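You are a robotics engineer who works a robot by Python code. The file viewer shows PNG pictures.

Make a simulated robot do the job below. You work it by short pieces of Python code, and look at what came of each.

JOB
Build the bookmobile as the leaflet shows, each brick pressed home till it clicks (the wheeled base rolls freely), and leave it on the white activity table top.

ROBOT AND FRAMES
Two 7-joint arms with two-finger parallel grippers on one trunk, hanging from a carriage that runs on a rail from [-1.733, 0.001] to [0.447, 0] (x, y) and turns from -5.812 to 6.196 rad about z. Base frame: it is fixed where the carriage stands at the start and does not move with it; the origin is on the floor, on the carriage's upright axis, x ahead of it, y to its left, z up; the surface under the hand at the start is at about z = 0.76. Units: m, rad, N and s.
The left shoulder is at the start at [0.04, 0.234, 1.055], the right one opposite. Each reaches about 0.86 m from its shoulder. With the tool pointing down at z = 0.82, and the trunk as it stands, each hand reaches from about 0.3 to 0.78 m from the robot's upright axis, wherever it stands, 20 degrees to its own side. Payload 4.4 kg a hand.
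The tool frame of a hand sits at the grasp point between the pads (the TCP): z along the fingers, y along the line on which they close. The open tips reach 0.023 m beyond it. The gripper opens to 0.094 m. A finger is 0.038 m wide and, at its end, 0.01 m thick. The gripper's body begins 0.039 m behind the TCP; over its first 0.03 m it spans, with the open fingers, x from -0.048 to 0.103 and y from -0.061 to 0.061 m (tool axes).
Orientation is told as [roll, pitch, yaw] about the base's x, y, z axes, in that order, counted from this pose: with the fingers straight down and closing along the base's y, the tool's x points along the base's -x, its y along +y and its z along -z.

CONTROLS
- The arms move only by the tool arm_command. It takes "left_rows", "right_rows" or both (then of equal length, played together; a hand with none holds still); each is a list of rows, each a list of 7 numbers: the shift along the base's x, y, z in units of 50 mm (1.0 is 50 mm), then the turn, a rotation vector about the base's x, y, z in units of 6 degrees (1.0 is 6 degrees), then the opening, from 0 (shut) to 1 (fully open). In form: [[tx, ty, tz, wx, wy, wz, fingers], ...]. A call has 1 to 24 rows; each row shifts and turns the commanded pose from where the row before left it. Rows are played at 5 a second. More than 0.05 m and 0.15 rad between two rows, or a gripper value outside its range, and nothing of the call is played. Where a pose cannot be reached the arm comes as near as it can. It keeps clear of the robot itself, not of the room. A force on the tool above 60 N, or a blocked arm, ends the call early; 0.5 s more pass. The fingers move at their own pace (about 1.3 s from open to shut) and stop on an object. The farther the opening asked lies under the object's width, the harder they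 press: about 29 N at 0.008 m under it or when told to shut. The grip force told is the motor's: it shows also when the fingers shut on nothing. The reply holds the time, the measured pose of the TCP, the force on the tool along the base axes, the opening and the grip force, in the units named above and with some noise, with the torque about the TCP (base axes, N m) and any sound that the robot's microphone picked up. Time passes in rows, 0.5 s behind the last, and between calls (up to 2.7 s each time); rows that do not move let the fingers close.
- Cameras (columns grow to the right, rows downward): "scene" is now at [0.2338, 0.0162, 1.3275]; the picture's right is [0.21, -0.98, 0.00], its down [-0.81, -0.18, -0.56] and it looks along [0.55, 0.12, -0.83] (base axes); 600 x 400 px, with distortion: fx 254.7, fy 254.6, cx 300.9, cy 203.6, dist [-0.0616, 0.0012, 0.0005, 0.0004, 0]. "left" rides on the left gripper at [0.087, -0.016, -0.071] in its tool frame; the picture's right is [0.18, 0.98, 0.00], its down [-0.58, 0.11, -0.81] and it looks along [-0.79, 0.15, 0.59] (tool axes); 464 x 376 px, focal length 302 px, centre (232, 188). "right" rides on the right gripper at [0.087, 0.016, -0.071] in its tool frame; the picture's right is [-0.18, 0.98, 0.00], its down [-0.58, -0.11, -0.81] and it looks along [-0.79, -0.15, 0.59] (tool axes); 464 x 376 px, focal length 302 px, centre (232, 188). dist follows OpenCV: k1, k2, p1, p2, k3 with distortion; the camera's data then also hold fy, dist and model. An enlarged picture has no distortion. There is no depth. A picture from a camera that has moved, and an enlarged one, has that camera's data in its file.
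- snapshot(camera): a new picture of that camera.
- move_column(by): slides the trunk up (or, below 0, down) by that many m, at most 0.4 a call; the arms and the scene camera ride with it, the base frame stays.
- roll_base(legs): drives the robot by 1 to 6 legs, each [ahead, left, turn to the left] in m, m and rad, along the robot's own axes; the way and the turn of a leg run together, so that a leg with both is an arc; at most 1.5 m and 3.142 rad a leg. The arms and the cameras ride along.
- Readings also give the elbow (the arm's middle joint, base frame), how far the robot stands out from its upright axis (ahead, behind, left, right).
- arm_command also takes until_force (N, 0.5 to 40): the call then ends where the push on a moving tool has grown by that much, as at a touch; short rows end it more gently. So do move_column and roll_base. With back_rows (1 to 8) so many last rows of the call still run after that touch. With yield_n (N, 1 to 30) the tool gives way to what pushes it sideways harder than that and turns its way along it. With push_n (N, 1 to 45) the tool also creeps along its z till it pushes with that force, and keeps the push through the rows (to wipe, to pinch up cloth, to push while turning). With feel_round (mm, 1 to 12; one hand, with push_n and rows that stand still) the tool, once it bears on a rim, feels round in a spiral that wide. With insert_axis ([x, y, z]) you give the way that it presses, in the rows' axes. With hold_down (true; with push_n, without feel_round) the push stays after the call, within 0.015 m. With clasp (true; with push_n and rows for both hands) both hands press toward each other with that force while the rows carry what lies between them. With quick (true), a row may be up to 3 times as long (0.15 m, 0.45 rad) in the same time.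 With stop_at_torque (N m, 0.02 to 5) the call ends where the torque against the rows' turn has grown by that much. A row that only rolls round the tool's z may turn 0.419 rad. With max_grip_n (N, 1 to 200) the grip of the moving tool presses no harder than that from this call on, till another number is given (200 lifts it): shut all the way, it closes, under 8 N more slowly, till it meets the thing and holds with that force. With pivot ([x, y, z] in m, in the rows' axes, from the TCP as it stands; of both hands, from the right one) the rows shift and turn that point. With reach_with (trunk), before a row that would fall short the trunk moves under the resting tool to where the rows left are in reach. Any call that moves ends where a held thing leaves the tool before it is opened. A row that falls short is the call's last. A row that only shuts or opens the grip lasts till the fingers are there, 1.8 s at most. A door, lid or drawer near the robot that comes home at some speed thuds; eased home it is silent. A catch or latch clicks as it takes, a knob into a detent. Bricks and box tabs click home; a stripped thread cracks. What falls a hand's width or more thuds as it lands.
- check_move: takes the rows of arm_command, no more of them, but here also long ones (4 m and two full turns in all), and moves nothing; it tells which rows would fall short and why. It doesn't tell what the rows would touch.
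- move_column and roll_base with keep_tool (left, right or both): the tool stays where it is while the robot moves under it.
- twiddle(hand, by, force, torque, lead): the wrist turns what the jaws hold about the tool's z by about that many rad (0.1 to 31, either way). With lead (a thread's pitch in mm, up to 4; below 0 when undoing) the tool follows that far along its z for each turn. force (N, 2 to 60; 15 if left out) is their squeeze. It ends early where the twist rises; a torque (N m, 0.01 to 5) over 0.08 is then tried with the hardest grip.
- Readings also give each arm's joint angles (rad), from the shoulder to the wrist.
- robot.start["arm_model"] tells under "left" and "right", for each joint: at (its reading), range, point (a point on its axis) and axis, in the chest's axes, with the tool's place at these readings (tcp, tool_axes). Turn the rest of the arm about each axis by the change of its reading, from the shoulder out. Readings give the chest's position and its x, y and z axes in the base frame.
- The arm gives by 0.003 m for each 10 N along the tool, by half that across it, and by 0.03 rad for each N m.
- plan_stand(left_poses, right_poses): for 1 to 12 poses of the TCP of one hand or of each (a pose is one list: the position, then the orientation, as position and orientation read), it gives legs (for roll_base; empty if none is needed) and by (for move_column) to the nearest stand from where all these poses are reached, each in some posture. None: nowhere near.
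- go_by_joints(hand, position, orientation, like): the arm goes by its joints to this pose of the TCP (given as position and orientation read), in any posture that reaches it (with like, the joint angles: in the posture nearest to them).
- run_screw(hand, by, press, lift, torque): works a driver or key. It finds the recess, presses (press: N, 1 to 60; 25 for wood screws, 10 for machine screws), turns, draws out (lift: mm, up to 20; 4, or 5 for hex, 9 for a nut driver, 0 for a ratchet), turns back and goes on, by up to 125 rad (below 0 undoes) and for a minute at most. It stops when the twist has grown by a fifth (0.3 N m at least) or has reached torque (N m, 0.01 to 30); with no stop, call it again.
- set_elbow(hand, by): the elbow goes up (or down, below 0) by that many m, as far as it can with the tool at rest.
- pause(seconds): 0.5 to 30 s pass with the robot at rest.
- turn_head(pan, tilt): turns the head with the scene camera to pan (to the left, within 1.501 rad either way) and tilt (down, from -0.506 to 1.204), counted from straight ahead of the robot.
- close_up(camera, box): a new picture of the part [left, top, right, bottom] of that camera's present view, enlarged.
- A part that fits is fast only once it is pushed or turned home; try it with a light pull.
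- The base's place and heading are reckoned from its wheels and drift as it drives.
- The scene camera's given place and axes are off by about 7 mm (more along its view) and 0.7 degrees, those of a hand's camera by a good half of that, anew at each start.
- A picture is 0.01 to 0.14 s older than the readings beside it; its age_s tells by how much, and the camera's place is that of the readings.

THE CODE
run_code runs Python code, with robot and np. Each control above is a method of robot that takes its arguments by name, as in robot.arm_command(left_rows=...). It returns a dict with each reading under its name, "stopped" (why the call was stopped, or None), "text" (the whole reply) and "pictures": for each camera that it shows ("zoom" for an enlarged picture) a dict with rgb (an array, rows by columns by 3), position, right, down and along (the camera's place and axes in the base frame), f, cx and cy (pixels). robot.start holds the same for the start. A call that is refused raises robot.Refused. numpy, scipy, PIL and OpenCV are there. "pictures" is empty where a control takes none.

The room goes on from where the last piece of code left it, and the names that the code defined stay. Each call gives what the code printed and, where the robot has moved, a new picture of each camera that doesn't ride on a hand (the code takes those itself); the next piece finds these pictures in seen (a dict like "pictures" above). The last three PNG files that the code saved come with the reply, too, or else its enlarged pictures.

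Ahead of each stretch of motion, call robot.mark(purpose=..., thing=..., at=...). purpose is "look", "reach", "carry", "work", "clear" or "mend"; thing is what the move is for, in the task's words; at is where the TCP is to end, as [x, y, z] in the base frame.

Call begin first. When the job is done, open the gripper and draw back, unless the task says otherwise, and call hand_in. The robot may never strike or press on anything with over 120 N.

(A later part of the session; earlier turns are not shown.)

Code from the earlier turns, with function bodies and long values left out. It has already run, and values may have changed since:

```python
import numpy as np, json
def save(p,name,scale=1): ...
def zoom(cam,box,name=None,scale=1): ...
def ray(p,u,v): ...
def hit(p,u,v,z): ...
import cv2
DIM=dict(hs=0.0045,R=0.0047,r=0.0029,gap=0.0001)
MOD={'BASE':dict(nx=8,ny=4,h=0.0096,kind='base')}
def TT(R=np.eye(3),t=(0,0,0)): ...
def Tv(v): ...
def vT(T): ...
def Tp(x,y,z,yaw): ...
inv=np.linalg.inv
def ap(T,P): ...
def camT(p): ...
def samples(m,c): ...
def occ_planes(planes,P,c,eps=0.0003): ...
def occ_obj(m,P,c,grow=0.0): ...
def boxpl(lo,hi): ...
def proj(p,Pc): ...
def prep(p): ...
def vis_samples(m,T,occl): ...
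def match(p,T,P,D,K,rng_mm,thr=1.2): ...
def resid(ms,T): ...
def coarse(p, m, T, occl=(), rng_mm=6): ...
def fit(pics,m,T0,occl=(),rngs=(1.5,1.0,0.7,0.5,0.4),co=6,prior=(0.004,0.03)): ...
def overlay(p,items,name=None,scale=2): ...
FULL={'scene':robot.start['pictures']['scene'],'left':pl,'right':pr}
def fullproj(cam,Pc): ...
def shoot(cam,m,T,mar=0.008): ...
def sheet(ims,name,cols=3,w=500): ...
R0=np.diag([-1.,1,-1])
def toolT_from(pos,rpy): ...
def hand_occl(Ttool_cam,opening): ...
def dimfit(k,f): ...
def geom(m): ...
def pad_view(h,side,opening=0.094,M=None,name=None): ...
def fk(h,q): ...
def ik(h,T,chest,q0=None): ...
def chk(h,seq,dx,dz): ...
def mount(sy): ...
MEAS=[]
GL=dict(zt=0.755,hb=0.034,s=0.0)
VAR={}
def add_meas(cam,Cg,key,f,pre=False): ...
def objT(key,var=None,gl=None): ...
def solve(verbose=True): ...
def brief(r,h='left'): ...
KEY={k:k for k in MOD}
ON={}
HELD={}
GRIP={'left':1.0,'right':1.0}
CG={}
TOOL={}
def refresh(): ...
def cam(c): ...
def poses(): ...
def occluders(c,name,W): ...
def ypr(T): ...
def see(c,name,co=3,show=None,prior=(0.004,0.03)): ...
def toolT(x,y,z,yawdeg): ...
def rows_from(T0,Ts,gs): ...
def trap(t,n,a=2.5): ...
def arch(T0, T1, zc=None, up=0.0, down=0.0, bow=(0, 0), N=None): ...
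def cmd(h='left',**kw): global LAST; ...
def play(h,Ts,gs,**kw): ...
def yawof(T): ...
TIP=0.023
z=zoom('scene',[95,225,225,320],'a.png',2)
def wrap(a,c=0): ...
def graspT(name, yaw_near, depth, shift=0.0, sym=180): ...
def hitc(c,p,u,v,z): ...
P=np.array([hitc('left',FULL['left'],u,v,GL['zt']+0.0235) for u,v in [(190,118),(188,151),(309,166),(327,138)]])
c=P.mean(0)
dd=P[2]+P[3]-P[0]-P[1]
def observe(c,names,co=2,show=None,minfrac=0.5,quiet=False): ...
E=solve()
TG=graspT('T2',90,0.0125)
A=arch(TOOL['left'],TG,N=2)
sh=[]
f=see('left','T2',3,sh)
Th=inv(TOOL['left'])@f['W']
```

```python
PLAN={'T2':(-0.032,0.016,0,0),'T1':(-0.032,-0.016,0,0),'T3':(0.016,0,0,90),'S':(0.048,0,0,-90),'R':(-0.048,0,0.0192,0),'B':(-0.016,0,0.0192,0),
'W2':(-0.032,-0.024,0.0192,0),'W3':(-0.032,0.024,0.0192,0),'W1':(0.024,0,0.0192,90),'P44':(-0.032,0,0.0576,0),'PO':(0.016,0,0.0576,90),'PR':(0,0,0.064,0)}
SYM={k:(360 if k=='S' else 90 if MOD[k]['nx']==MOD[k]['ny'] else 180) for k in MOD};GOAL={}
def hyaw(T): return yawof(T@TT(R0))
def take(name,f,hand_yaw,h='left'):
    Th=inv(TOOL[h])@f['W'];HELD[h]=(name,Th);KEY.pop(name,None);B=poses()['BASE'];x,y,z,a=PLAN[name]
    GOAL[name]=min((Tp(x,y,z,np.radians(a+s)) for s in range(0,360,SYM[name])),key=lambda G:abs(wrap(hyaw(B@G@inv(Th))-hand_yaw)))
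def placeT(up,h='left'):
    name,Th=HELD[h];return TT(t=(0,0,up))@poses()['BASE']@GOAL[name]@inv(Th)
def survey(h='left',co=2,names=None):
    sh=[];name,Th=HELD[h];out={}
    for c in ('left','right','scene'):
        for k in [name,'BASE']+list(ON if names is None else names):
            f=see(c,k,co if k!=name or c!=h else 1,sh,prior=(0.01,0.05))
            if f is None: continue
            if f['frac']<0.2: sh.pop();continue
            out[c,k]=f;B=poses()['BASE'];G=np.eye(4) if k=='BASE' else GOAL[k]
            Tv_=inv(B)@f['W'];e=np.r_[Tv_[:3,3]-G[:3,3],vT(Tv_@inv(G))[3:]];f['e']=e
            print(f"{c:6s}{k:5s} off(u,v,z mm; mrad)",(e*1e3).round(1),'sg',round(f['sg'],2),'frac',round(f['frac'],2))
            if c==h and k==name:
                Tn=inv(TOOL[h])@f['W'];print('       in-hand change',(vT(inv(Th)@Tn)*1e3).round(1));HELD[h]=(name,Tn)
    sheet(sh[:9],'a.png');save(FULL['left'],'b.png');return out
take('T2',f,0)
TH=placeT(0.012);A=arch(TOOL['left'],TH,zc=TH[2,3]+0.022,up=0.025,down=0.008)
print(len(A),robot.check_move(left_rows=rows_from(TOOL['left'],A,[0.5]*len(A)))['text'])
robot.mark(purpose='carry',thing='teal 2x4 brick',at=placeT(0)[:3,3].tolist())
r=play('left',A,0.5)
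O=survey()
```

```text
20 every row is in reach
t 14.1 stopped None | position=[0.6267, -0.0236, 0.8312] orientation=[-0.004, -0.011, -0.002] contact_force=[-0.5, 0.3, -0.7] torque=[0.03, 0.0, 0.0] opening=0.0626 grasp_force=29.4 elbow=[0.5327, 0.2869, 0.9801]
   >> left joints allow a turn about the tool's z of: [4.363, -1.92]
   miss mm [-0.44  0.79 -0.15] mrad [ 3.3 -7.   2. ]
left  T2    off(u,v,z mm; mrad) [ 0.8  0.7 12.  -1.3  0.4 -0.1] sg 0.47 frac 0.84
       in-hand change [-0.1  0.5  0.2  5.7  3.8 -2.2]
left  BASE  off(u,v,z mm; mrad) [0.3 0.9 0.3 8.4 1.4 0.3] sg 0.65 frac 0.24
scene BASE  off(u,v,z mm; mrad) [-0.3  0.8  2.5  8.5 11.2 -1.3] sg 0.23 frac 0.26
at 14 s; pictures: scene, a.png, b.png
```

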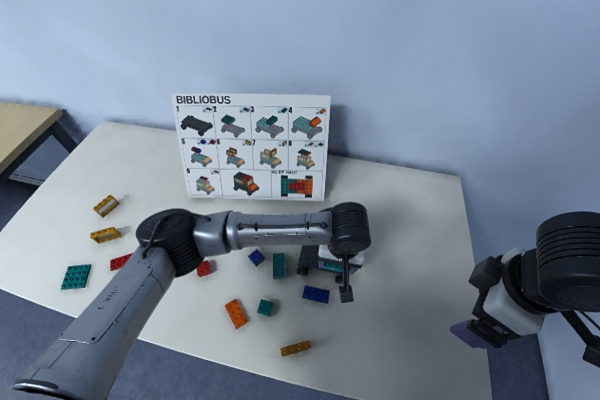

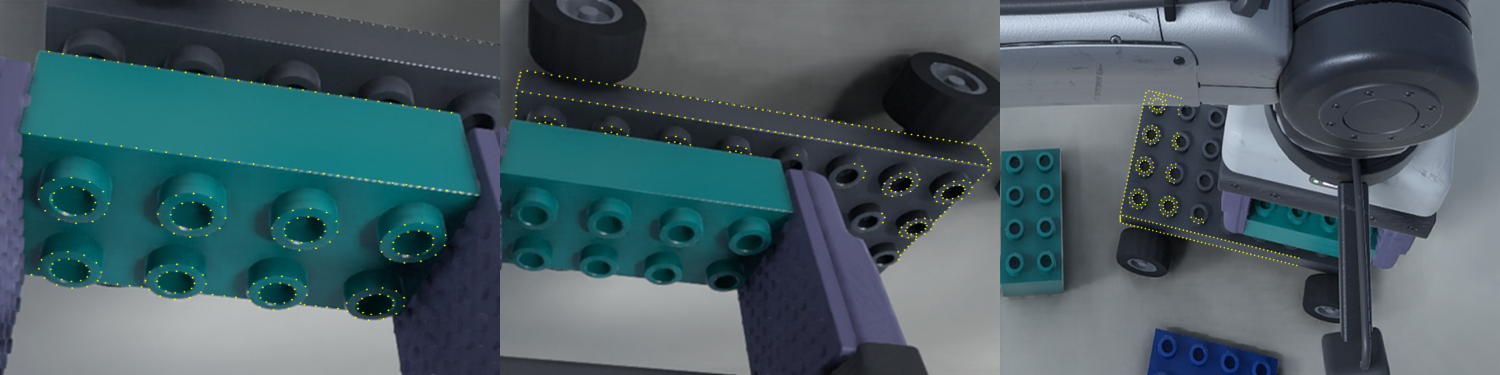

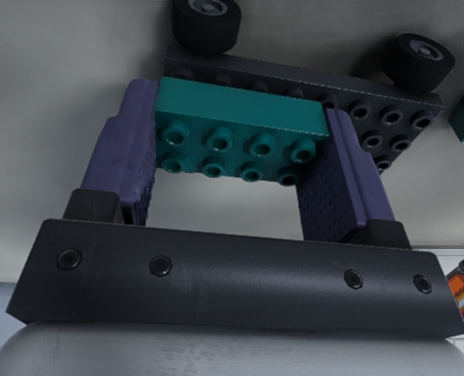

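```python
def hand_occl(Ttool_cam,opening):
    o=opening/2;L=[]
    for s in (1,-1):
        for th,z1 in ((0.0115,0.0242),(0.0145,0.004)):
            ys=sorted([s*(o-0.0003),s*(o+th)]);L.append((boxpl((-0.0202,ys[0],-0.045),(0.0202,ys[1],z1)),Ttool_cam))
        ys=sorted([s*o,s*(o+0.018)]);L.append((boxpl((-0.025,ys[0],-0.06),(0.025,ys[1],-0.022)),Ttool_cam))
    return L+[(boxpl((-0.026,-0.06,-0.15),(0.026,0.06,-0.036)),Ttool_cam)]
def see_vehicle(c,show=None,co=0,B0=None,tilt=0.002):
    W=poses();Ci=inv(cam(c));parts={'BASE':np.eye(4),**ON}
    if B0 is not None:
        for k,G in parts.items(): W[k]=B0@G
    T=Ci@W['BASE'];PP=[];DD=[];KK=[];Hh,Ww=FULL[c]['rgb'].shape[:2]
    for k,G in parts.items():
        P,D,K=vis_samples(MOD[k],T@G,occluders(c,k,W));PP.append(ap(G,P));DD.append(D@G[:3,:3].T);KK.append(K)
    P,D,K=np.vstack(PP),np.vstack(DD),np.concatenate(KK)
    if len(P)<40: return None
    uv=fullproj(c,ap(T,P));v=((uv>1)&(uv<[Ww-1,Hh-1])).all(1);P,D,K,uv=P[v],D[v],K[v],uv[v]
    if len(P)<40: return None
    lo=np.maximum(uv.min(0)-6,0);hi=np.minimum(uv.max(0)+6,[Ww,Hh]);n=np.ceil((hi-lo)/(np.array([Ww,Hh])/2.4)).astype(int);pics=[]
    for i in range(n[0]):
        for j in range(n[1]):
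            a=lo+(hi-lo)*[i,j]/n;b=lo+(hi-lo)*[i+1,j+1]/n
            if ((uv>a)&(uv<b)).all(1).sum()<8: continue
            cc=(a+b)/2;hw=np.maximum((b-a)/2+3,np.array([Ww,Hh])/12.);cc=np.clip(cc,hw,np.array([Ww,Hh])-hw)
            pics.append(zoom(c,[float(x) for x in np.r_[cc-hw,cc+hw].round()]))
    Ts=T.copy();pw=1/np.array([0.004,0.004,0.002,tilt,tilt,0.03])
    for rg in ([co] if co else [])+[1.5,1.0,0.7,0.5,0.4]:
        ms=[x for x in (match(p,T,P,D,K,rg) for p in pics) if x is not None and len(x['P'])]
        if sum(len(x['P']) for x in ms)<30: return None
        for it in range(4):
            r=resid(ms,T);sg=max(0.15,1.48*np.median(abs(r)))
            J=np.stack([(resid(ms,T@Tv(np.eye(6)[i]*1e-6))-r)/1e-6 for i in range(6)],1)
            w=1/(1+(r/(2*sg))**2);Hm=(J*w[:,None]).T@J/sg**2;e=vT(inv(Ts)@T)
            T=T@Tv(-np.linalg.solve(Hm+np.diag(pw**2)*9,(J*w[:,None]).T@r/sg**2+9*pw**2*e))
    if show is not None:
        for p in pics:
            im=overlay(p,[]);q=(proj(p,ap(T,P))+0.5)*2-0.5
            for (u,v) in q: cv2.circle(im,(int(u*8),int(v*8)),9,(255,255,0),-1,cv2.LINE_AA,3)
            show.append(im)
    f=dict(T=T,H=Hm,sg=sg,n=len(r),W=cam(c)@T);f['d']=vT(inv(poses()['BASE'])@f['W'])
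    print(f"{c:6s}vehicle d",(f['d']*1e3).round(1),'+-',(np.sqrt(np.diag(inv(Hm/9+np.diag(pw**2))))*1e3).round(1),'sg',round(sg,2),'n',len(r),'/',len(P))
    return f
NB=[0]
def new_base(Tw):
    NB[0]+=1;k='BASE_%d'%NB[0];KEY['BASE']=k;VAR[k]=np.array([Tw[0,3],Tw[1,3],np.arctan2(Tw[1,0],Tw[0,0])])
def align(h='left',add=False,co=0):
    global BREL
    sh=[];name,Th=HELD[h];f=see(h,name,1.5,sh,prior=(0.01,0.05));Tn=inv(TOOL[h])@f['W'];HELD[h]=(name,Tn)
    print('in-hand change',(vT(inv(Th)@Tn)*1e3).round(1),'pos in tool',(Tn[:3,3]*1e3).round(1),'sg',round(f['sg'],2),'frac',round(f['frac'],2))
    v=see_vehicle(h,sh,co);BREL=v['W']
    if add: add_meas(h,CG[h],KEY['BASE'],v)
    Tv_=inv(BREL)@f['W'];G=GOAL[name];e=np.r_[Tv_[:3,3]-G[:3,3],vT(Tv_@inv(G))[3:]]
    print(name,'OFF goal u,v,z mm; mrad',(e*1e3).round(2))
    sheet(sh[:4]+[np.asarray(FULL['left']['rgb']).astype(np.uint8),np.asarray(zoom('right',[190,85,340,205])['rgb']).astype(np.uint8)[::-1,::-1]],'a.png');return e
def relT(up,h='left'):
    name,Th=HELD[h];return TT(t=(0,0,up))@BREL@GOAL[name]@inv(Th)
e=align(add=True);E=solve();e=align()
TP=relT(0.0060);r=play('left',arch(TOOL['left'],TP,N=2),0.5);e=align()
```

```text
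in-hand change [-0.  -0.   0.  -0.9 -0.3  0.3] pos in tool [ 0.8  0.1 29. ] sg 0.49 frac 0.85
left  vehicle d [ 0.2  0.9  0.5 -0.5  0.4 -1.8] +- [0.  0.1 0.1 1.6 1.4 1. ] sg 0.37 n 287 / 294
T2 OFF goal u,v,z mm; mrad [ 0.51 -0.23 11.56 -1.64 -0.28  2.04]
scene [ 0.3  2.1  2.4  1.4  6.5 -0.7] +- [0.4 0.4 0.5 0.4 0.4 0.5]
left [-1.7 -0.3 -0.3 -5.8 -0.8  0.5] +- [0.3 0.4 0.5 0.6 0.7 0.5]
right [-0.2  2.9  2.5  5.5 -0.6 -5.1] +- [0.3 0.4 0.4 0.6 0.7 0.7]
zt,hb,s,odo [758.2  31.6   0.1  -0.1   0.3   0.4] +- [0.5 0.1 0.4 0.1 0.2 0.3] rms 0.87
in-hand change [-0.1 -0.8 -0.5  1.8  0.5 -1.2] pos in tool [ 0.   0.1 29.5] sg 0.52 frac 0.85
left  vehicle d [0.1 0.1 0.2 0.  0.5 0.4] +- [0.1 0.1 0.1 1.7 1.6 1.2] sg 0.49 n 292 / 297
T2 OFF goal u,v,z mm; mrad [ 0.53 -0.09 11.52 -0.38  0.14 -0.24]
t 14.8 stopped None | position=[0.6276, -0.0257, 0.8271] orientation=[-0.004, -0.011, 0.0] contact_force=[0.7, 0.2, -1.3] torque=[0.01, -0.01, 0.0] opening=0.0626 grasp_force=28.4 elbow=[0.5307, 0.2876, 0.977]
   >> left joints allow a turn about the tool's z of: [4.363, -1.92]
   miss mm [ 0.35 -1.16  1.38] mrad [-0.6  1.1  1.4]
in-hand change [-0.  -0.   0.  -2.5 -0.9  1. ] pos in tool [-0.   0.1 29.5] sg 0.48 frac 0.85
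left  vehicle d [-0.1  0.2  1.   0.3  0.8  1.4] +- [0.1 0.1 0.1 1.7 1.7 1.3] sg 0.51 n 268 / 269
T2 OFF goal u,v,z mm; mrad [-0.94 -0.36  6.55 -1.65 -0.61  1.28]
at 15 s; pictures: scene, a.png
```

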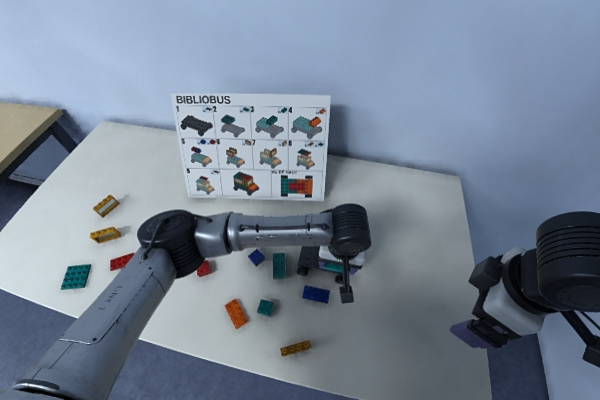

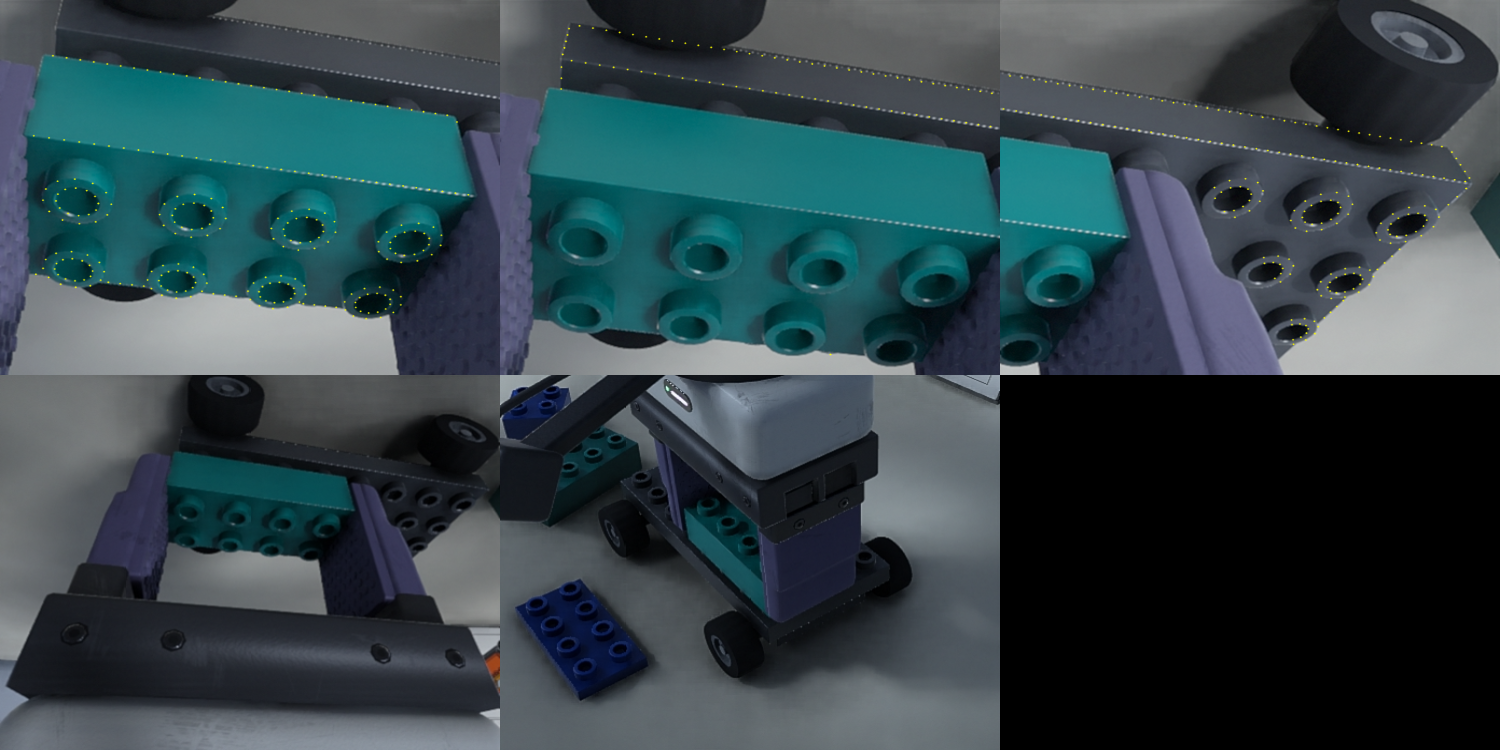

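```python
robot.mark(purpose='work',thing='teal 2x4 brick',at=relT(0)[:3,3].tolist())
r=play('left',[relT(u) for u in (0.0055,0.004,0.0025,0.001,-0.0005)],0.5,until_force=7)
e=align()
```

```text
t 16.5 stopped stopped in row 5 (left hand): the force on the tool changed by as much as was asked; the commanded pose now lies on the row's line, as far along as the tool got | position=[0.627, -0.0251, 0.8236] orientation=[-0.006, -0.003, -0.002] contact_force=[0.2, 0.0, 0.9] torque=[-0.03, 0.07, -0.04] opening=0.0626 grasp_force=29.4 elbow=[0.5344, 0.2875, 0.975]
   >> left joints allow a turn about the tool's z of: [4.363, -1.92] | stopped in row 5 (left hand): the force on the tool changed by as much as was asked; the commanded pose now lies on the row's line, as far along as the tool got
   miss mm [0.77 0.59 3.29] mrad [-3.1  7.6  0.3]
in-hand change [-0.   0.   0.   1.   0.6 -0.4] pos in tool [-0.   0.  29.5] sg 0.54 frac 0.85
left  vehicle d [ 0.5 -0.5  0.4  0.1  1.3  1. ] +- [0.1 0.1 0.1 1.3 1.4 1.2] sg 0.46 n 317 / 310
T2 OFF goal u,v,z mm; mrad [-0.14  0.13  3.43  8.78  3.21  0.31]
at 16 s; pictures: scene, a.png
```

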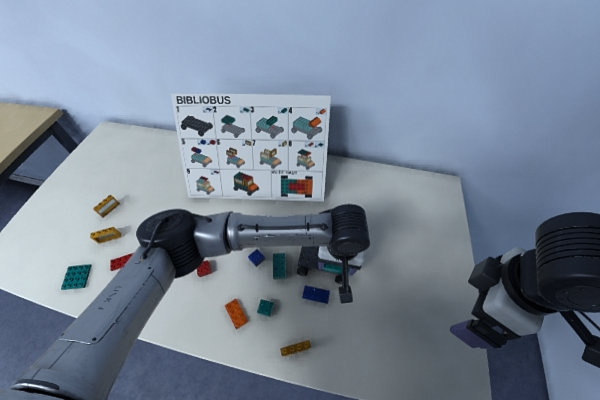

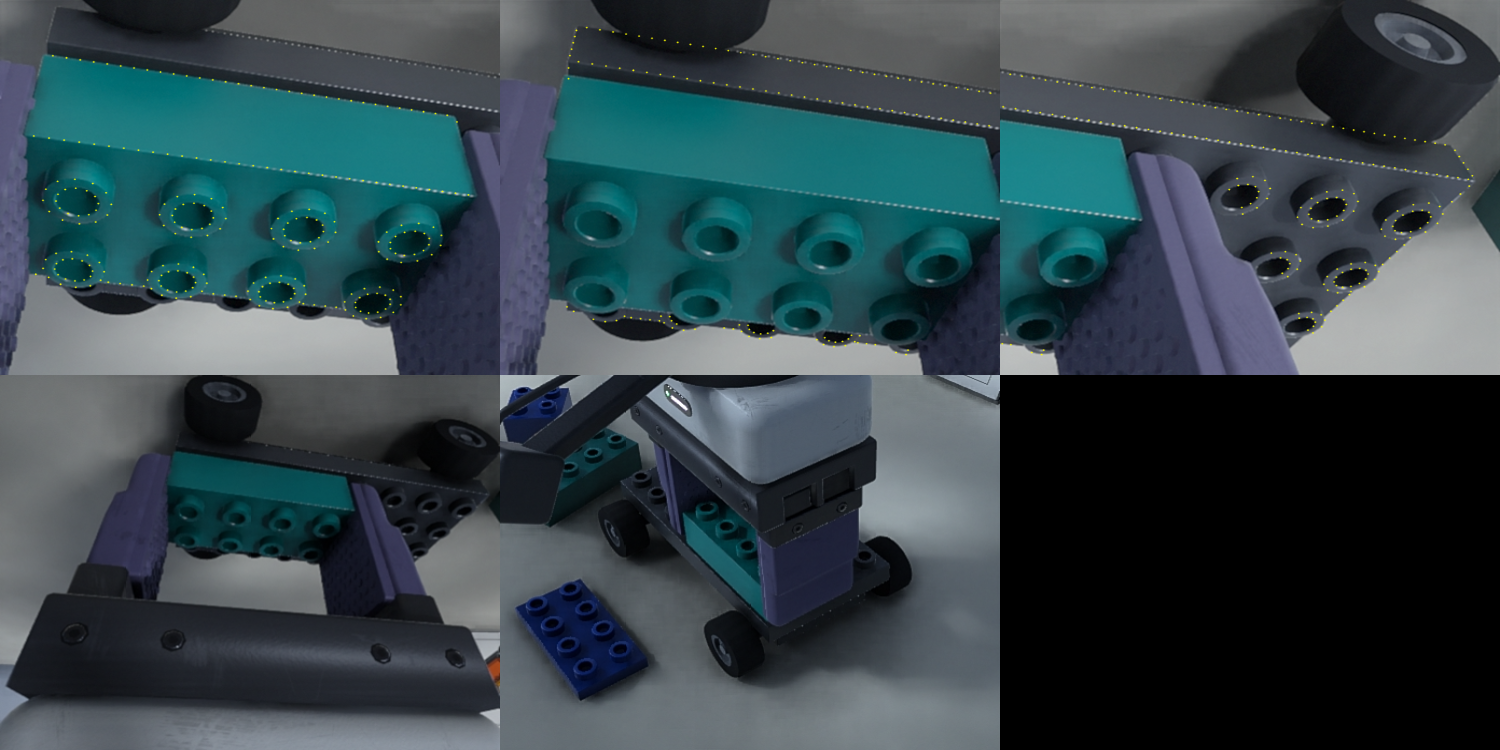

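```python
def press(N,n=7,h='left',**kw):
    r=cmd(h,**{h+'_rows':[[0,0,0,0,0,0,GRIP[h]]]*n},push_n=N,**kw);refresh();return r
r=press(26);print([k for k in r if not k.startswith(('left_','right_'))]);e=align()
```

```text
t 18.1 stopped None | position=[0.6266, -0.0281, 0.82] orientation=[-0.008, -0.003, -0.003] contact_force=[-5.7, -0.3, 24.7] torque=[0.17, 0.15, 0.1] opening=0.0626 grasp_force=29.3 elbow=[0.5317, 0.2881, 0.9767]
   >> left joints allow a turn about the tool's z of: [4.363, -1.92] | heard: click
['stopped', 'text', 'clock', "left joints allow a turn about the tool's z of", 'trunk travel left (down, up)', 'robot x, y, heading', 'stands out', 'chest position', 'chest axes', 'head pan, tilt', 'heard', 'pictures']
in-hand change [-0.   0.1  0.1 -3.4  0.8  2. ] pos in tool [ 0.1  0.  29.4] sg 0.51 frac 0.84
left  vehicle d [-2.2 -0.1  1.2  1.   0.3  1.8] +- [0.  0.1 0.1 1.1 1.2 1. ] sg 0.4 n 369 / 359
T2 OFF goal u,v,z mm; mrad [-0.13  0.22  0.21  3.61  4.93  1.23]
at 18 s; pictures: scene, a.png
```

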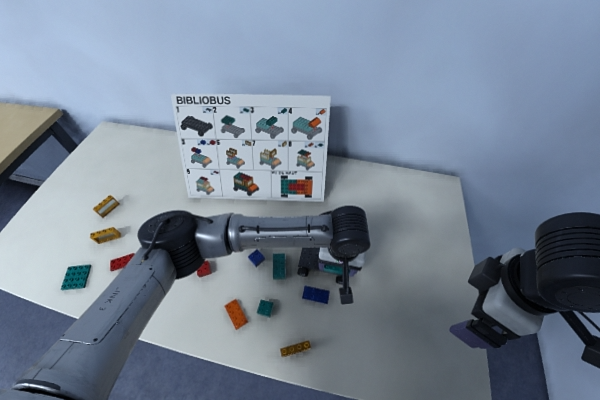

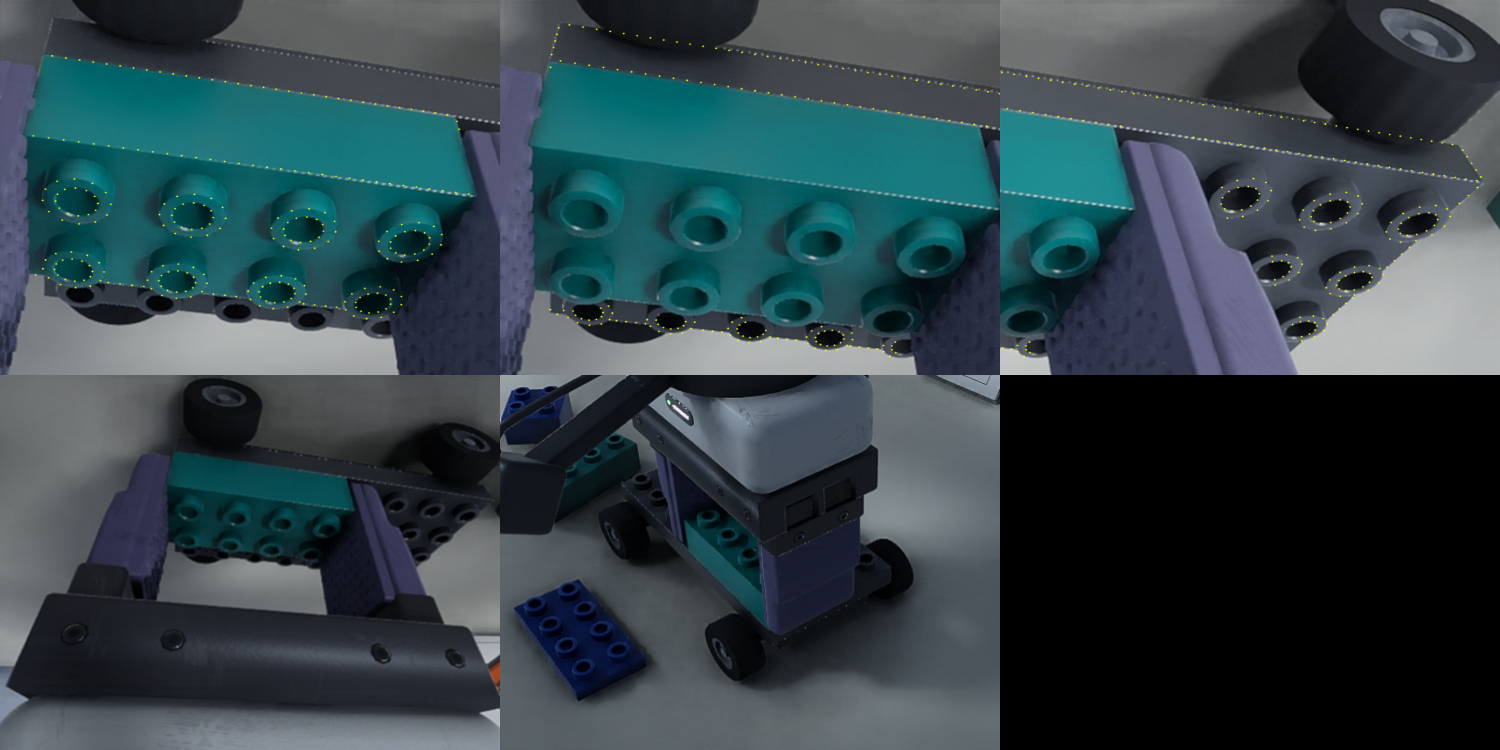

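```python
Tb=TOOL['left'].copy()
r=robot.pause(seconds=0.5);LAST=r;brief(r);refresh();print((vT(TOOL['left']@inv(Tb))[3:]*1e3).round(1),((TOOL['left']-Tb)[:3,3]*1e3).round(1));e=align()
```

```text
t 18.6 stopped None | position=[0.6266, -0.028, 0.82] orientation=[-0.008, -0.003, -0.003] contact_force=[-5.7, 0.3, 23.5] torque=[0.13, 0.15, 0.09] opening=0.0626 grasp_force=29.0 elbow=[0.5317, 0.2881, 0.9767]
[0.  0.  0.1] [-0.   0.1  0. ]
in-hand change [ 0.   0.   0.  -0.2 -0.   0.1] pos in tool [ 0.1  0.  29.4] sg 0.52 frac 0.84
left  vehicle d [-2.1 -0.1  1.2  1.1  0.3  2.1] +- [0.1 0.1 0.1 1.1 1.2 1.1] sg 0.43 n 370 / 360
T2 OFF goal u,v,z mm; mrad [-0.12  0.24  0.23  3.35  4.86  1.19]
at 19 s; pictures: scene, a.png
```

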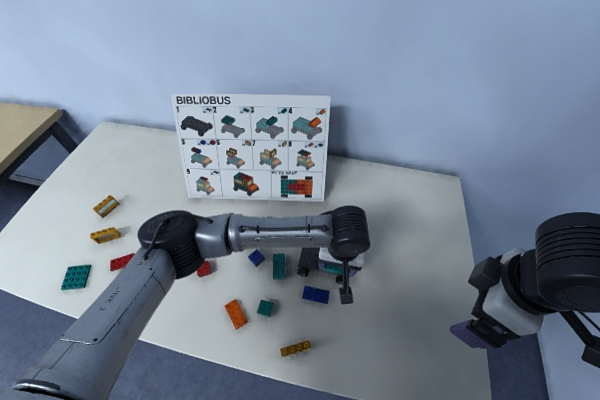

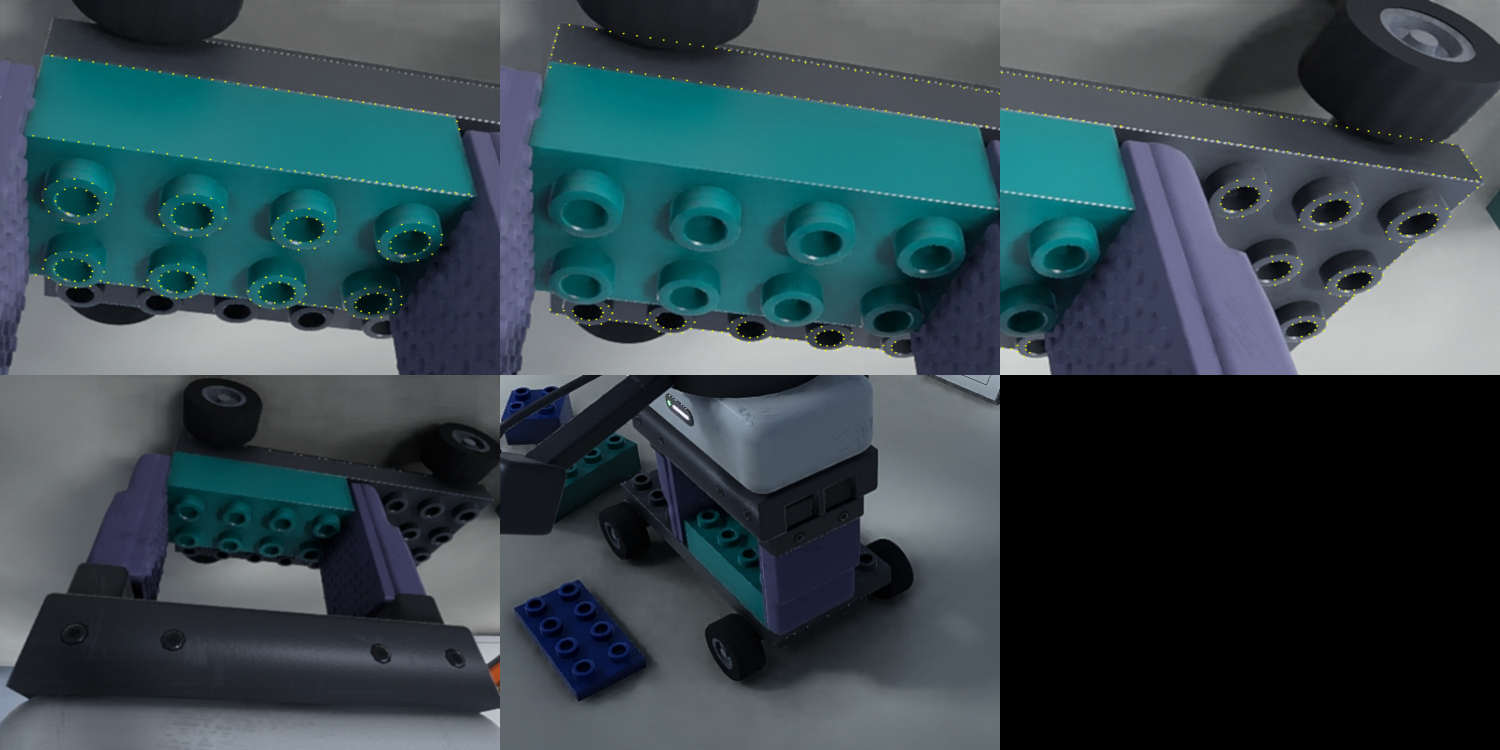

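```python
robot.mark(purpose='clear',thing='teal 2x4 brick',at=(TOOL['left'][:3,3]+[0,0,0.04]).tolist())
Tb=TOOL['left'].copy()
r=cmd(left_rows=[[0,0,0.065,0,0,0,0.5]]*2+[[0,0,0,0,0,0,0.85]]);refresh();print((vT(TOOL['left']@inv(Tb))[3:]*1e3).round(1),((TOOL['left']-Tb)[:3,3]*1e3).round(1))
def placed(h='left'):
    name,_=HELD.pop(h);ON[name]=GOAL[name]
placed();sh=[];v=see_vehicle('left',sh,co=2.5);new_base(v['W']);v=see_vehicle('right',sh,co=2.5);sheet(sh,'a.png')
```

```text
t 19.7 stopped None | position=[0.6267, -0.0266, 0.8197] orientation=[0.008, 0.001, 0.001] contact_force=[-0.6, 0.2, 9.1] torque=[0.33, 0.04, 0.06] opening=0.0795 grasp_force=0.2 elbow=[0.5334, 0.2845, 0.9741]
   >> left joints allow a turn about the tool's z of: [4.363, -1.92]
[18.   0.8  1.7] [-0.1  2.9 -1.4]
left  vehicle d [0.3 0.1 1.4 1.3 0.1 4.1] +- [0.1 0.2 0.2 1.6 1.6 1.9] sg 1.02 n 411 / 656
right vehicle d [-1.7  0.6  2.1  1.6  0.2 -1.4] +- [1.2 0.6 1.3 1.9 2.  3.1] sg 0.75 n 152 / 195
at 20 s; pictures: scene, a.png
```

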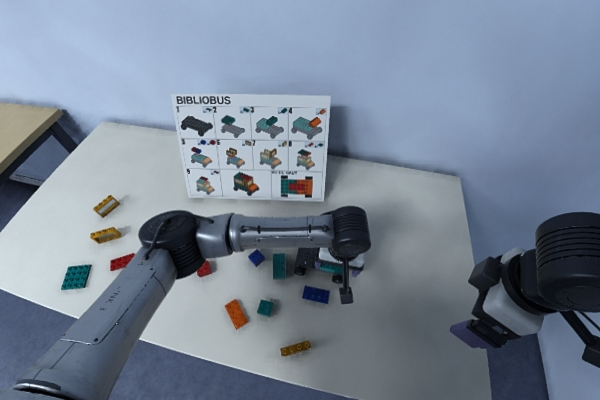

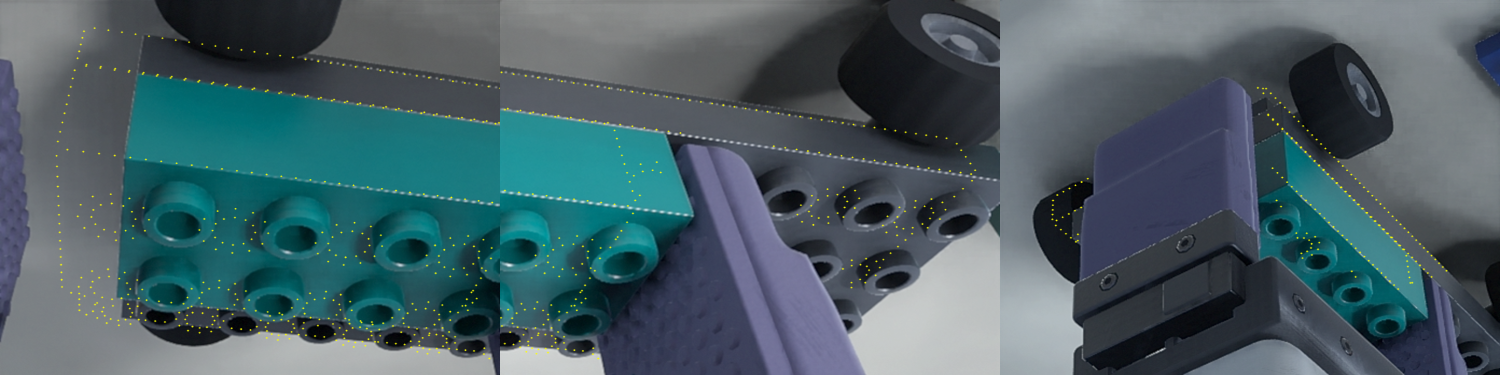

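```python
def hoverT(name,yaw_near,shift=0.0,sym=180,above=0.016): return graspT(name,yaw_near,-(DIM['hs']+above),shift,sym)
def find_base(show=None):
    # search along the rolling direction with the parked right camera, then refine with both still cameras
    W=poses();B=W['BASE'];best=None;c='right';T=inv(cam(c))@B;p=shoot(c,MOD['BASE'],T,0.04)
    PP=[];DD=[];KK=[]
    for k,G in {'BASE':np.eye(4),**ON}.items():
        P,D,K=vis_samples(MOD[k],T@G,occluders(c,k,W));PP.append(ap(G,P));DD.append(D@G[:3,:3].T);KK.append(K)
    P,D,K=np.vstack(PP),np.vstack(DD),np.concatenate(KK)
    for du in np.arange(-0.03,0.0301,0.001):
        for dv in (-0.002,-0.001,0,0.001,0.002):
            Tt=T@TT(t=(du,dv,0));m=match(p,Tt,P,D,K,0.8,thr=2.5)
            if m is None: continue
            sc=np.exp(-resid([m],Tt)**2/4).sum()
            if best is None or sc>best[0]: best=(sc,du,dv)
    v=see_vehicle('right',show,B0=B@TT(t=(best[1],best[2],0)));new_base(v['W']);add_meas('right',CG['right'],KEY['BASE'],v)
    return v
TH=hoverT('T1',10,-0.0055);A=arch(TOOL['left'],TH,zc=0.872,up=0.028,down=0.01)
robot.mark(purpose='reach',thing='second teal 2x4 brick',at=graspT('T1',10,0.0125,-0.0055)[:3,3].tolist())
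TOOL['left']=TT(t=(0,0,-0.005))@toolT(*TOOL['left'][:3,3],0)
A=arch(TOOL['left'],TH,zc=0.872,up=0.033,down=0.01)
r=play('left',A,0.85)
sh=[];v=find_base(sh);v=see_vehicle('scene',sh);add_meas('scene',CG['scene'],KEY['BASE'],v)
observe('left',[k for k in KEY if k!='BASE'],show=sh);observe('scene',['T1','T3'],minfrac=0.9);E=solve();sheet(sh[:6],'a.png')
```

```text
t 24.4 stopped None | position=[0.6167, 0.4269, 0.8218] orientation=[-0.005, 0.001, 0.17] contact_force=[0.3, -0.1, -0.2] torque=[-0.01, -0.01, 0.02] opening=0.0795 grasp_force=0.0 elbow=[0.3332, 0.574, 1.0513]
   >> left joints allow a turn about the tool's z of: [3.665, -2.269]
   miss mm [-0.74 -0.16  0.48] mrad [-4.2  0.3 -8.7]
right vehicle d [ 6.2  0.4  1.5  2.4  3.4 -2.2] +- [0.2 0.1 0.2 0.9 0.6 0.5] sg 0.32 n 1073 / 1090
scene vehicle d [ 1.2 -0.7  0.3  1.4  2.3  0.3] +- [0.  0.1 0.2 1.  1.1 0.5] sg 0.24 n 1147 / 1153
left T1 d [-1.1 -1.5  0.   1.6 -0.8  0.8] sg 0.33 n 323 1.0 
left S d [  0.1   0.2  -1.   -1.5 -12.3   3.4] sg 0.15 n 59 0.21 SKIP
scene T1 d [ 0.5 -0.4  0.8 -6.4 -6.  -2.4] sg 0.22 n 181 0.5 SKIP
scene T3 d [-0.4  0.1 -0.6 11.8  0.9 -0.2] sg 0.16 n 362 1.0 
Traceback (most recent call last):
  File "code27", line 24, in <module>
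    observe('left',[k for k in KEY if k!='BASE'],show=sh);observe('scene',['T1','T3'],minfrac=0.9);E=solve();sheet(sh[:6],'a.png')
                                                                                                     ~~~~~^^
  File "code13", line 42, in solve
    s=least_squares(fn,x0,x_scale=1e-3,diff_step=None,method='lm');x=s.x;sd=np.sqrt(np.diag(inv(s.jac.T@s.jac)))
                                                                                            ~~~^^^^^^^^^^^^^^^
numpy.linalg.LinAlgError: Singular matrix
at 24 s; pictures: scene, 222_zoom.png, 223_zoom.png, 224_zoom.png
```

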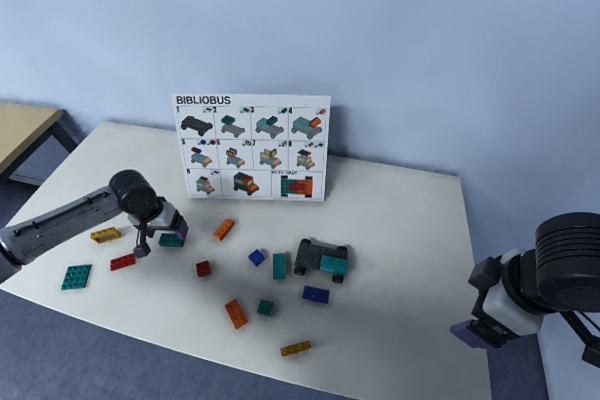

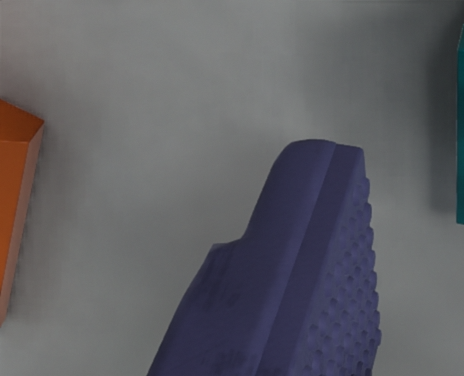

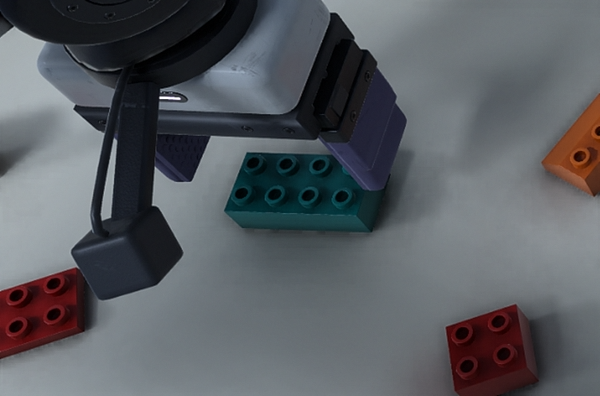

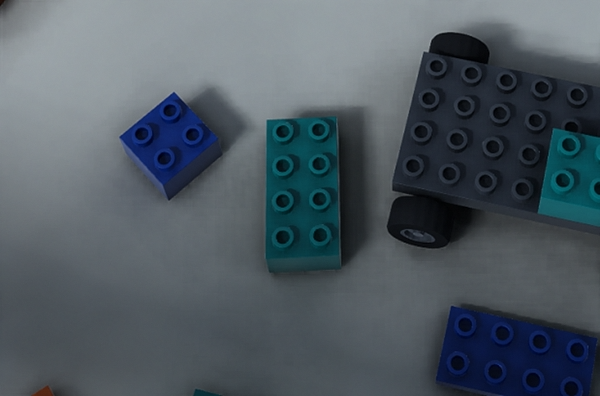

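```python
def add_meas(cam_,Cg,key,f,pre=False):
    cov=inv(f['H']+np.eye(6)*1e2)*9+np.diag([0.0006**2]*3+[0.0015**2]*3)
    MEAS.append(dict(cam=cam_,C=Cg,key=key,T=f['T'],W=np.linalg.cholesky(inv(cov)).T,pre=pre))
for m in MEAS:
    cov=inv(m['W'].T@m['W'])+np.diag([0.00056**2]*3+[0.0011**2]*3);m['W']=np.linalg.cholesky(inv(cov)).T
_solve=solve
def solve(verbose=True):
    used={m['key'] for m in MEAS};keep={k:VAR.pop(k) for k in list(VAR) if k not in used}
    E=_solve(verbose);VAR.update({k:v for k,v in keep.items() if k in KEY.values()});return E
E=solve()
def grasp_rel(name,yaw_near,depth,shift=0.0,sym=180):
    sh=[];f=see('left',name,3,sh,prior=(0.01,0.05));print(name,'seen d',(f['d']*1e3).round(1),'sg',round(f['sg'],2),'frac',round(f['frac'],2));sheet(sh,'a.png',1)
    assert f['frac']>0.6 and np.linalg.norm(f['d'][:3])<0.004
    T=f['W'];y=yawof(T)-90;y=y+sym*np.round((yaw_near-y)/sym)
    return toolT(T[0,3],T[1,3],T[2,3]+MOD[name]['h']-depth+TIP,y)@TT(t=(shift,0,0))
def grab(name,TG,g,hand_yaw):
    A=arch(TOOL['left'],TG,N=4);r=play('left',A+[A[-1]],[GRIP['left']]*4+[g])
    sh=[];f=see('left',name,3,sh,prior=(0.01,0.05));Th=inv(TOOL['left'])@f['W']
    print('held: d',(f['d']*1e3).round(1),'sg',round(f['sg'],2),'frac',round(f['frac'],2),'in tool',(Th[:3,3]*1e3).round(1),'z axis',Th[:3,2].round(3))
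    sheet(sh+[np.asarray(FULL['left']['rgb']).astype(np.uint8)],'a.png',2)
    assert r['stopped'] is None and r['left_grasp_force']>20 and f['frac']>0.5
    take(name,f,hand_yaw)
def carry(thing,up=0.0085,rise=0.028,lift=0.025,down=0.02,bow=(0,0)):
    TH=placeT(up);A=arch(TOOL['left'],TH,zc=TH[2,3]+rise,up=lift,down=down,bow=bow)
    rows=rows_from(TOOL['left'],A,[GRIP['left']]*len(A));t=robot.check_move(left_rows=rows[:24])['text'];print(len(A),t);assert t.startswith('every')
    robot.mark(purpose='carry',thing=thing,at=placeT(0)[:3,3].tolist())
    return play('left',A,GRIP['left'])
TG=grasp_rel('T1',10,0.012,-0.0055);grab('T1',TG,0.5,0)
```

```text
scene [ 0.4  2.2  1.7  1.2  5.4 -1.4] +- [0.5 0.5 0.8 0.4 0.6 0.8]
left [-1.7 -0.2 -1.2 -4.8  0.2  0.3] +- [0.4 0.4 0.7 0.7 1.  0.8]
right [-0.   2.8  2.5  4.6  0.6 -5.6] +- [0.4 0.4 0.7 0.7 1.  0.9]
zt,hb,s,odo [758.7  31.7   0.2  -0.4   0.2   0.2] +- [0.6 0.3 0.8 0.3 0.4 0.5] rms 0.76
T1 seen d [-0.5 -1.1  0.1  1.8 -1.9 -0.6] sg 0.28 frac 0.99
t 26.4 stopped None | position=[0.6149, 0.4282, 0.7896] orientation=[0.002, -0.005, 0.185] contact_force=[0.0, 0.2, 0.0] torque=[0.0, 0.0, 0.0] opening=0.0625 grasp_force=28.8 elbow=[0.334, 0.5732, 1.0422]
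   >> left joints allow a turn about the tool's z of: [3.665, -2.269]
   miss mm [ 1.42 -1.75 -0.26] mrad [ 1.6 -2.3  6.9]
held: d [ 1.4 -0.1 -0.4 -8.5 -0.2  0.1] sg 0.5 frac 0.9 in tool [ 5.6  0.1 30.4] z axis [-0.011  0.001 -1.   ]
at 26 s; pictures: scene, a.png
```

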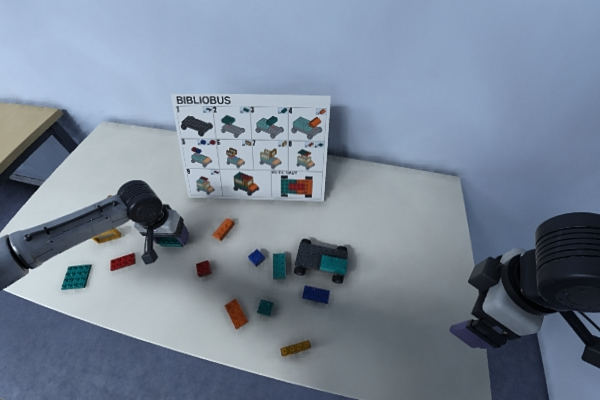

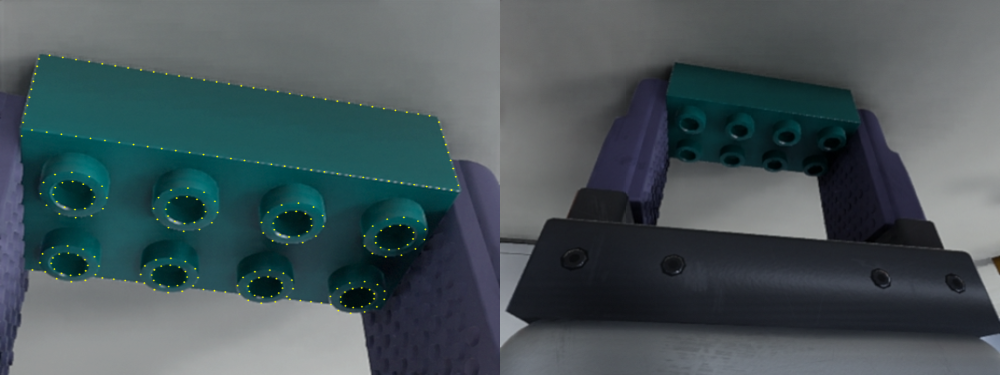

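```python
def carry(thing,off=(0,0),up=0.0085,rise=0.028,lift=0.025,down=0.02,bow=(0,0)):
    TH=TT(t=poses()['BASE'][:3,:3]@[*off,0])@placeT(up);A=arch(TOOL['left'],TH,zc=TH[2,3]+rise,up=lift,down=down,bow=bow)
    rows=rows_from(TOOL['left'],A,[GRIP['left']]*len(A));t=robot.check_move(left_rows=rows[:24])['text'];print(len(A),t);assert t.startswith('every')
    robot.mark(purpose='carry',thing=thing,at=placeT(0)[:3,3].tolist())
    return play('left',A,GRIP['left'])
v=see_vehicle('scene');assert abs(v['d'][0])<0.002 and v['sg']<0.4
r=carry('second teal 2x4 brick',off=(0,-0.0025),rise=0.032,down=0.022)
e=align(co=2.5,add=True)
```

```text
scene vehicle d [ 0.2  0.1  0.3  1.1  2.2 -0.4] +- [0.  0.1 0.2 1.  1.1 0.5] sg 0.24 n 1146 / 1153
19 every row is in reach
t 30.7 stopped None | position=[0.6647, -0.016, 0.8306] orientation=[0.002, -0.016, 0.003] contact_force=[0.3, -0.4, -0.3] torque=[0.0, 0.02, -0.01] opening=0.0625 grasp_force=28.9 elbow=[0.5358, 0.2854, 0.9852]
   >> left joints allow a turn about the tool's z of: [4.363, -2.094]
   miss mm [-0.62  1.91  0.47] mrad [ 1.6 -4.6 -4. ]
in-hand change [ 0.1 -0.1  0.2  8.7 -1.3 -1.4] pos in tool [ 5.8  0.1 30.2] sg 0.31 frac 0.77
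left  vehicle d [ 0.3 -0.2  0.7  0.2  2.1 -2.7] +- [0.  0.  0.1 1.1 0.7 0.6] sg 0.47 n 566 / 523
T1 OFF goal u,v,z mm; mrad [  1.66  -1.76   8.42 -13.45  -2.39  -2.66]
at 31 s; pictures: scene, a.png
```

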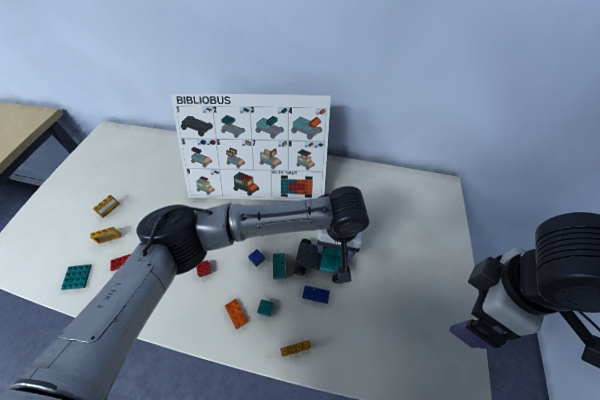

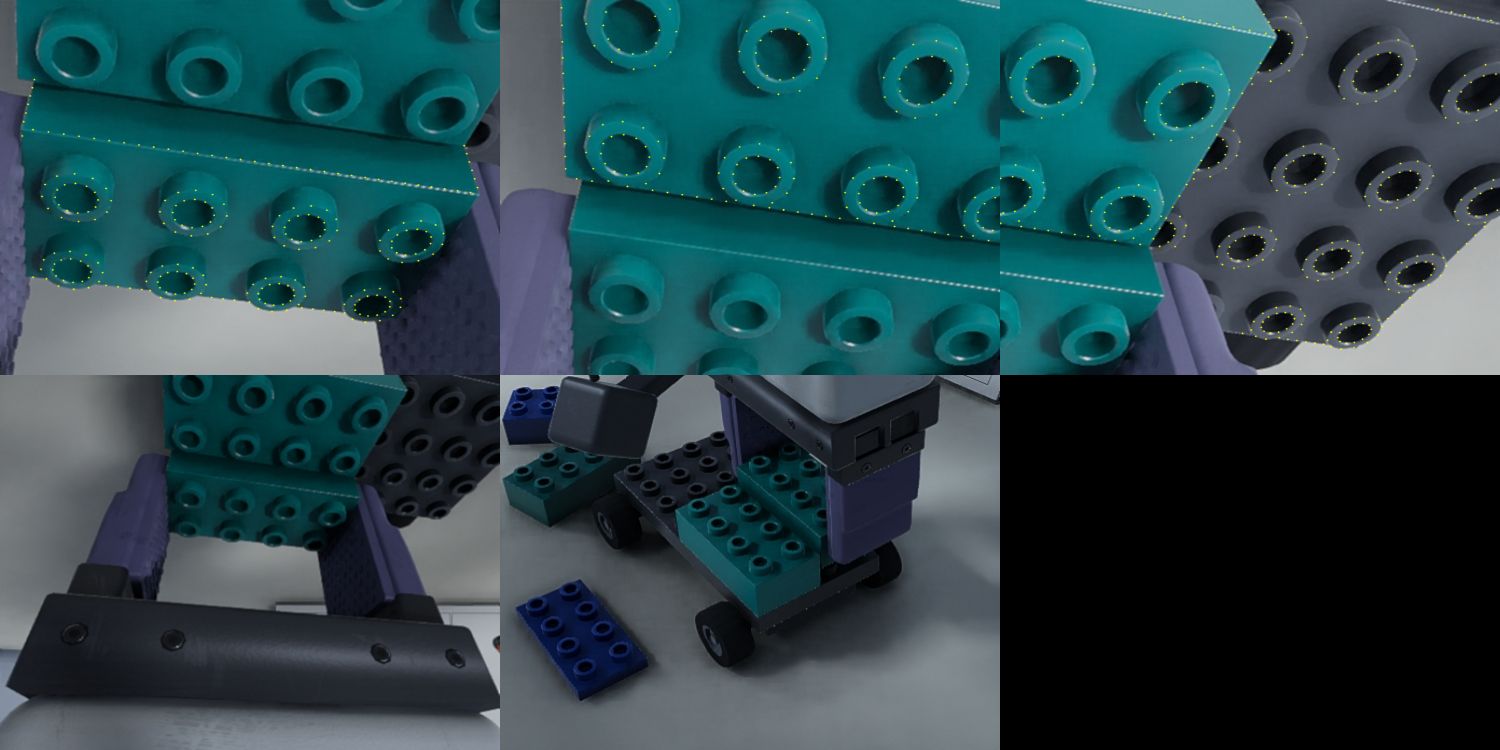

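```python
def seat(thing,tol=0.0011):
    r=play('left',arch(TOOL['left'],relT(0.0062),N=2),GRIP['left']);e=align()
    if max(abs(e[:2]))>0.002 or r['stopped']: return e
    robot.mark(purpose='work',thing=thing,at=relT(0)[:3,3].tolist())
    r=play('left',[relT(u) for u in (min(0.0055,e[2]),0.004,0.0025,0.001,-0.0005)],GRIP['left'],until_force=7)
    return align()
e=seat('second teal 2x4 brick')
```

```text
t 31.6 stopped None | position=[0.6644, -0.0192, 0.8286] orientation=[-0.001, -0.002, 0.004] contact_force=[0.2, 0.4, 0.3] torque=[-0.01, -0.01, 0.02] opening=0.0625 grasp_force=28.9 elbow=[0.5354, 0.281, 0.9858]
   >> left joints allow a turn about the tool's z of: [4.363, -2.094]
   miss mm [-0.18  0.26 -0.88] mrad [-1.9 -0.8  0.5]
in-hand change [ 0.  -0.1  0.1 -1.5 -0.6  0. ] pos in tool [ 5.9  0.  30.1] sg 0.29 frac 0.77
left  vehicle d [ 0.6  0.7 -0.3  0.1  2.9  0.3] +- [0.  0.  0.  1.  0.6 0.5] sg 0.51 n 823 / 547
T1 OFF goal u,v,z mm; mrad [-0.23 -0.55  6.36  0.83  1.7  -2.48]
t 33.3 stopped stopped in row 5 (left hand): the force on the tool changed by as much as was asked; the commanded pose now lies on the row's line, as far along as the tool got | position=[0.6634, -0.0192, 0.8255] orientation=[-0.001, -0.002, 0.003] contact_force=[-0.5, -0.7, 0.1] torque=[0.0, 0.04, 0.0] opening=0.0625 grasp_force=28.9 elbow=[0.5341, 0.2783, 0.9839]
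   >> left joints allow a turn about the tool's z of: [4.363, -2.094] | stopped in row 5 (left hand): the force on the tool changed by as much as was asked; the commanded pose now lies on the row's line, as far along as the tool got
   miss mm [ 0.36 -0.9   4.93] mrad [ 1.1  1.6 -5. ]
in-hand change [-0.   0.1 -0.1  0.3  1.1  1.3] pos in tool [ 5.8  0.1 30.2] sg 0.26 frac 0.76
left  vehicle d [-0.1  0.4  1.1  0.2 -0.4 -1.7] +- [0.  0.  0.  0.9 0.5 0.4] sg 0.45 n 841 / 549
T1 OFF goal u,v,z mm; mrad [-0.04 -0.11  3.1   1.2   1.11 -1.62]
at 33 s; pictures: scene, a.png
```

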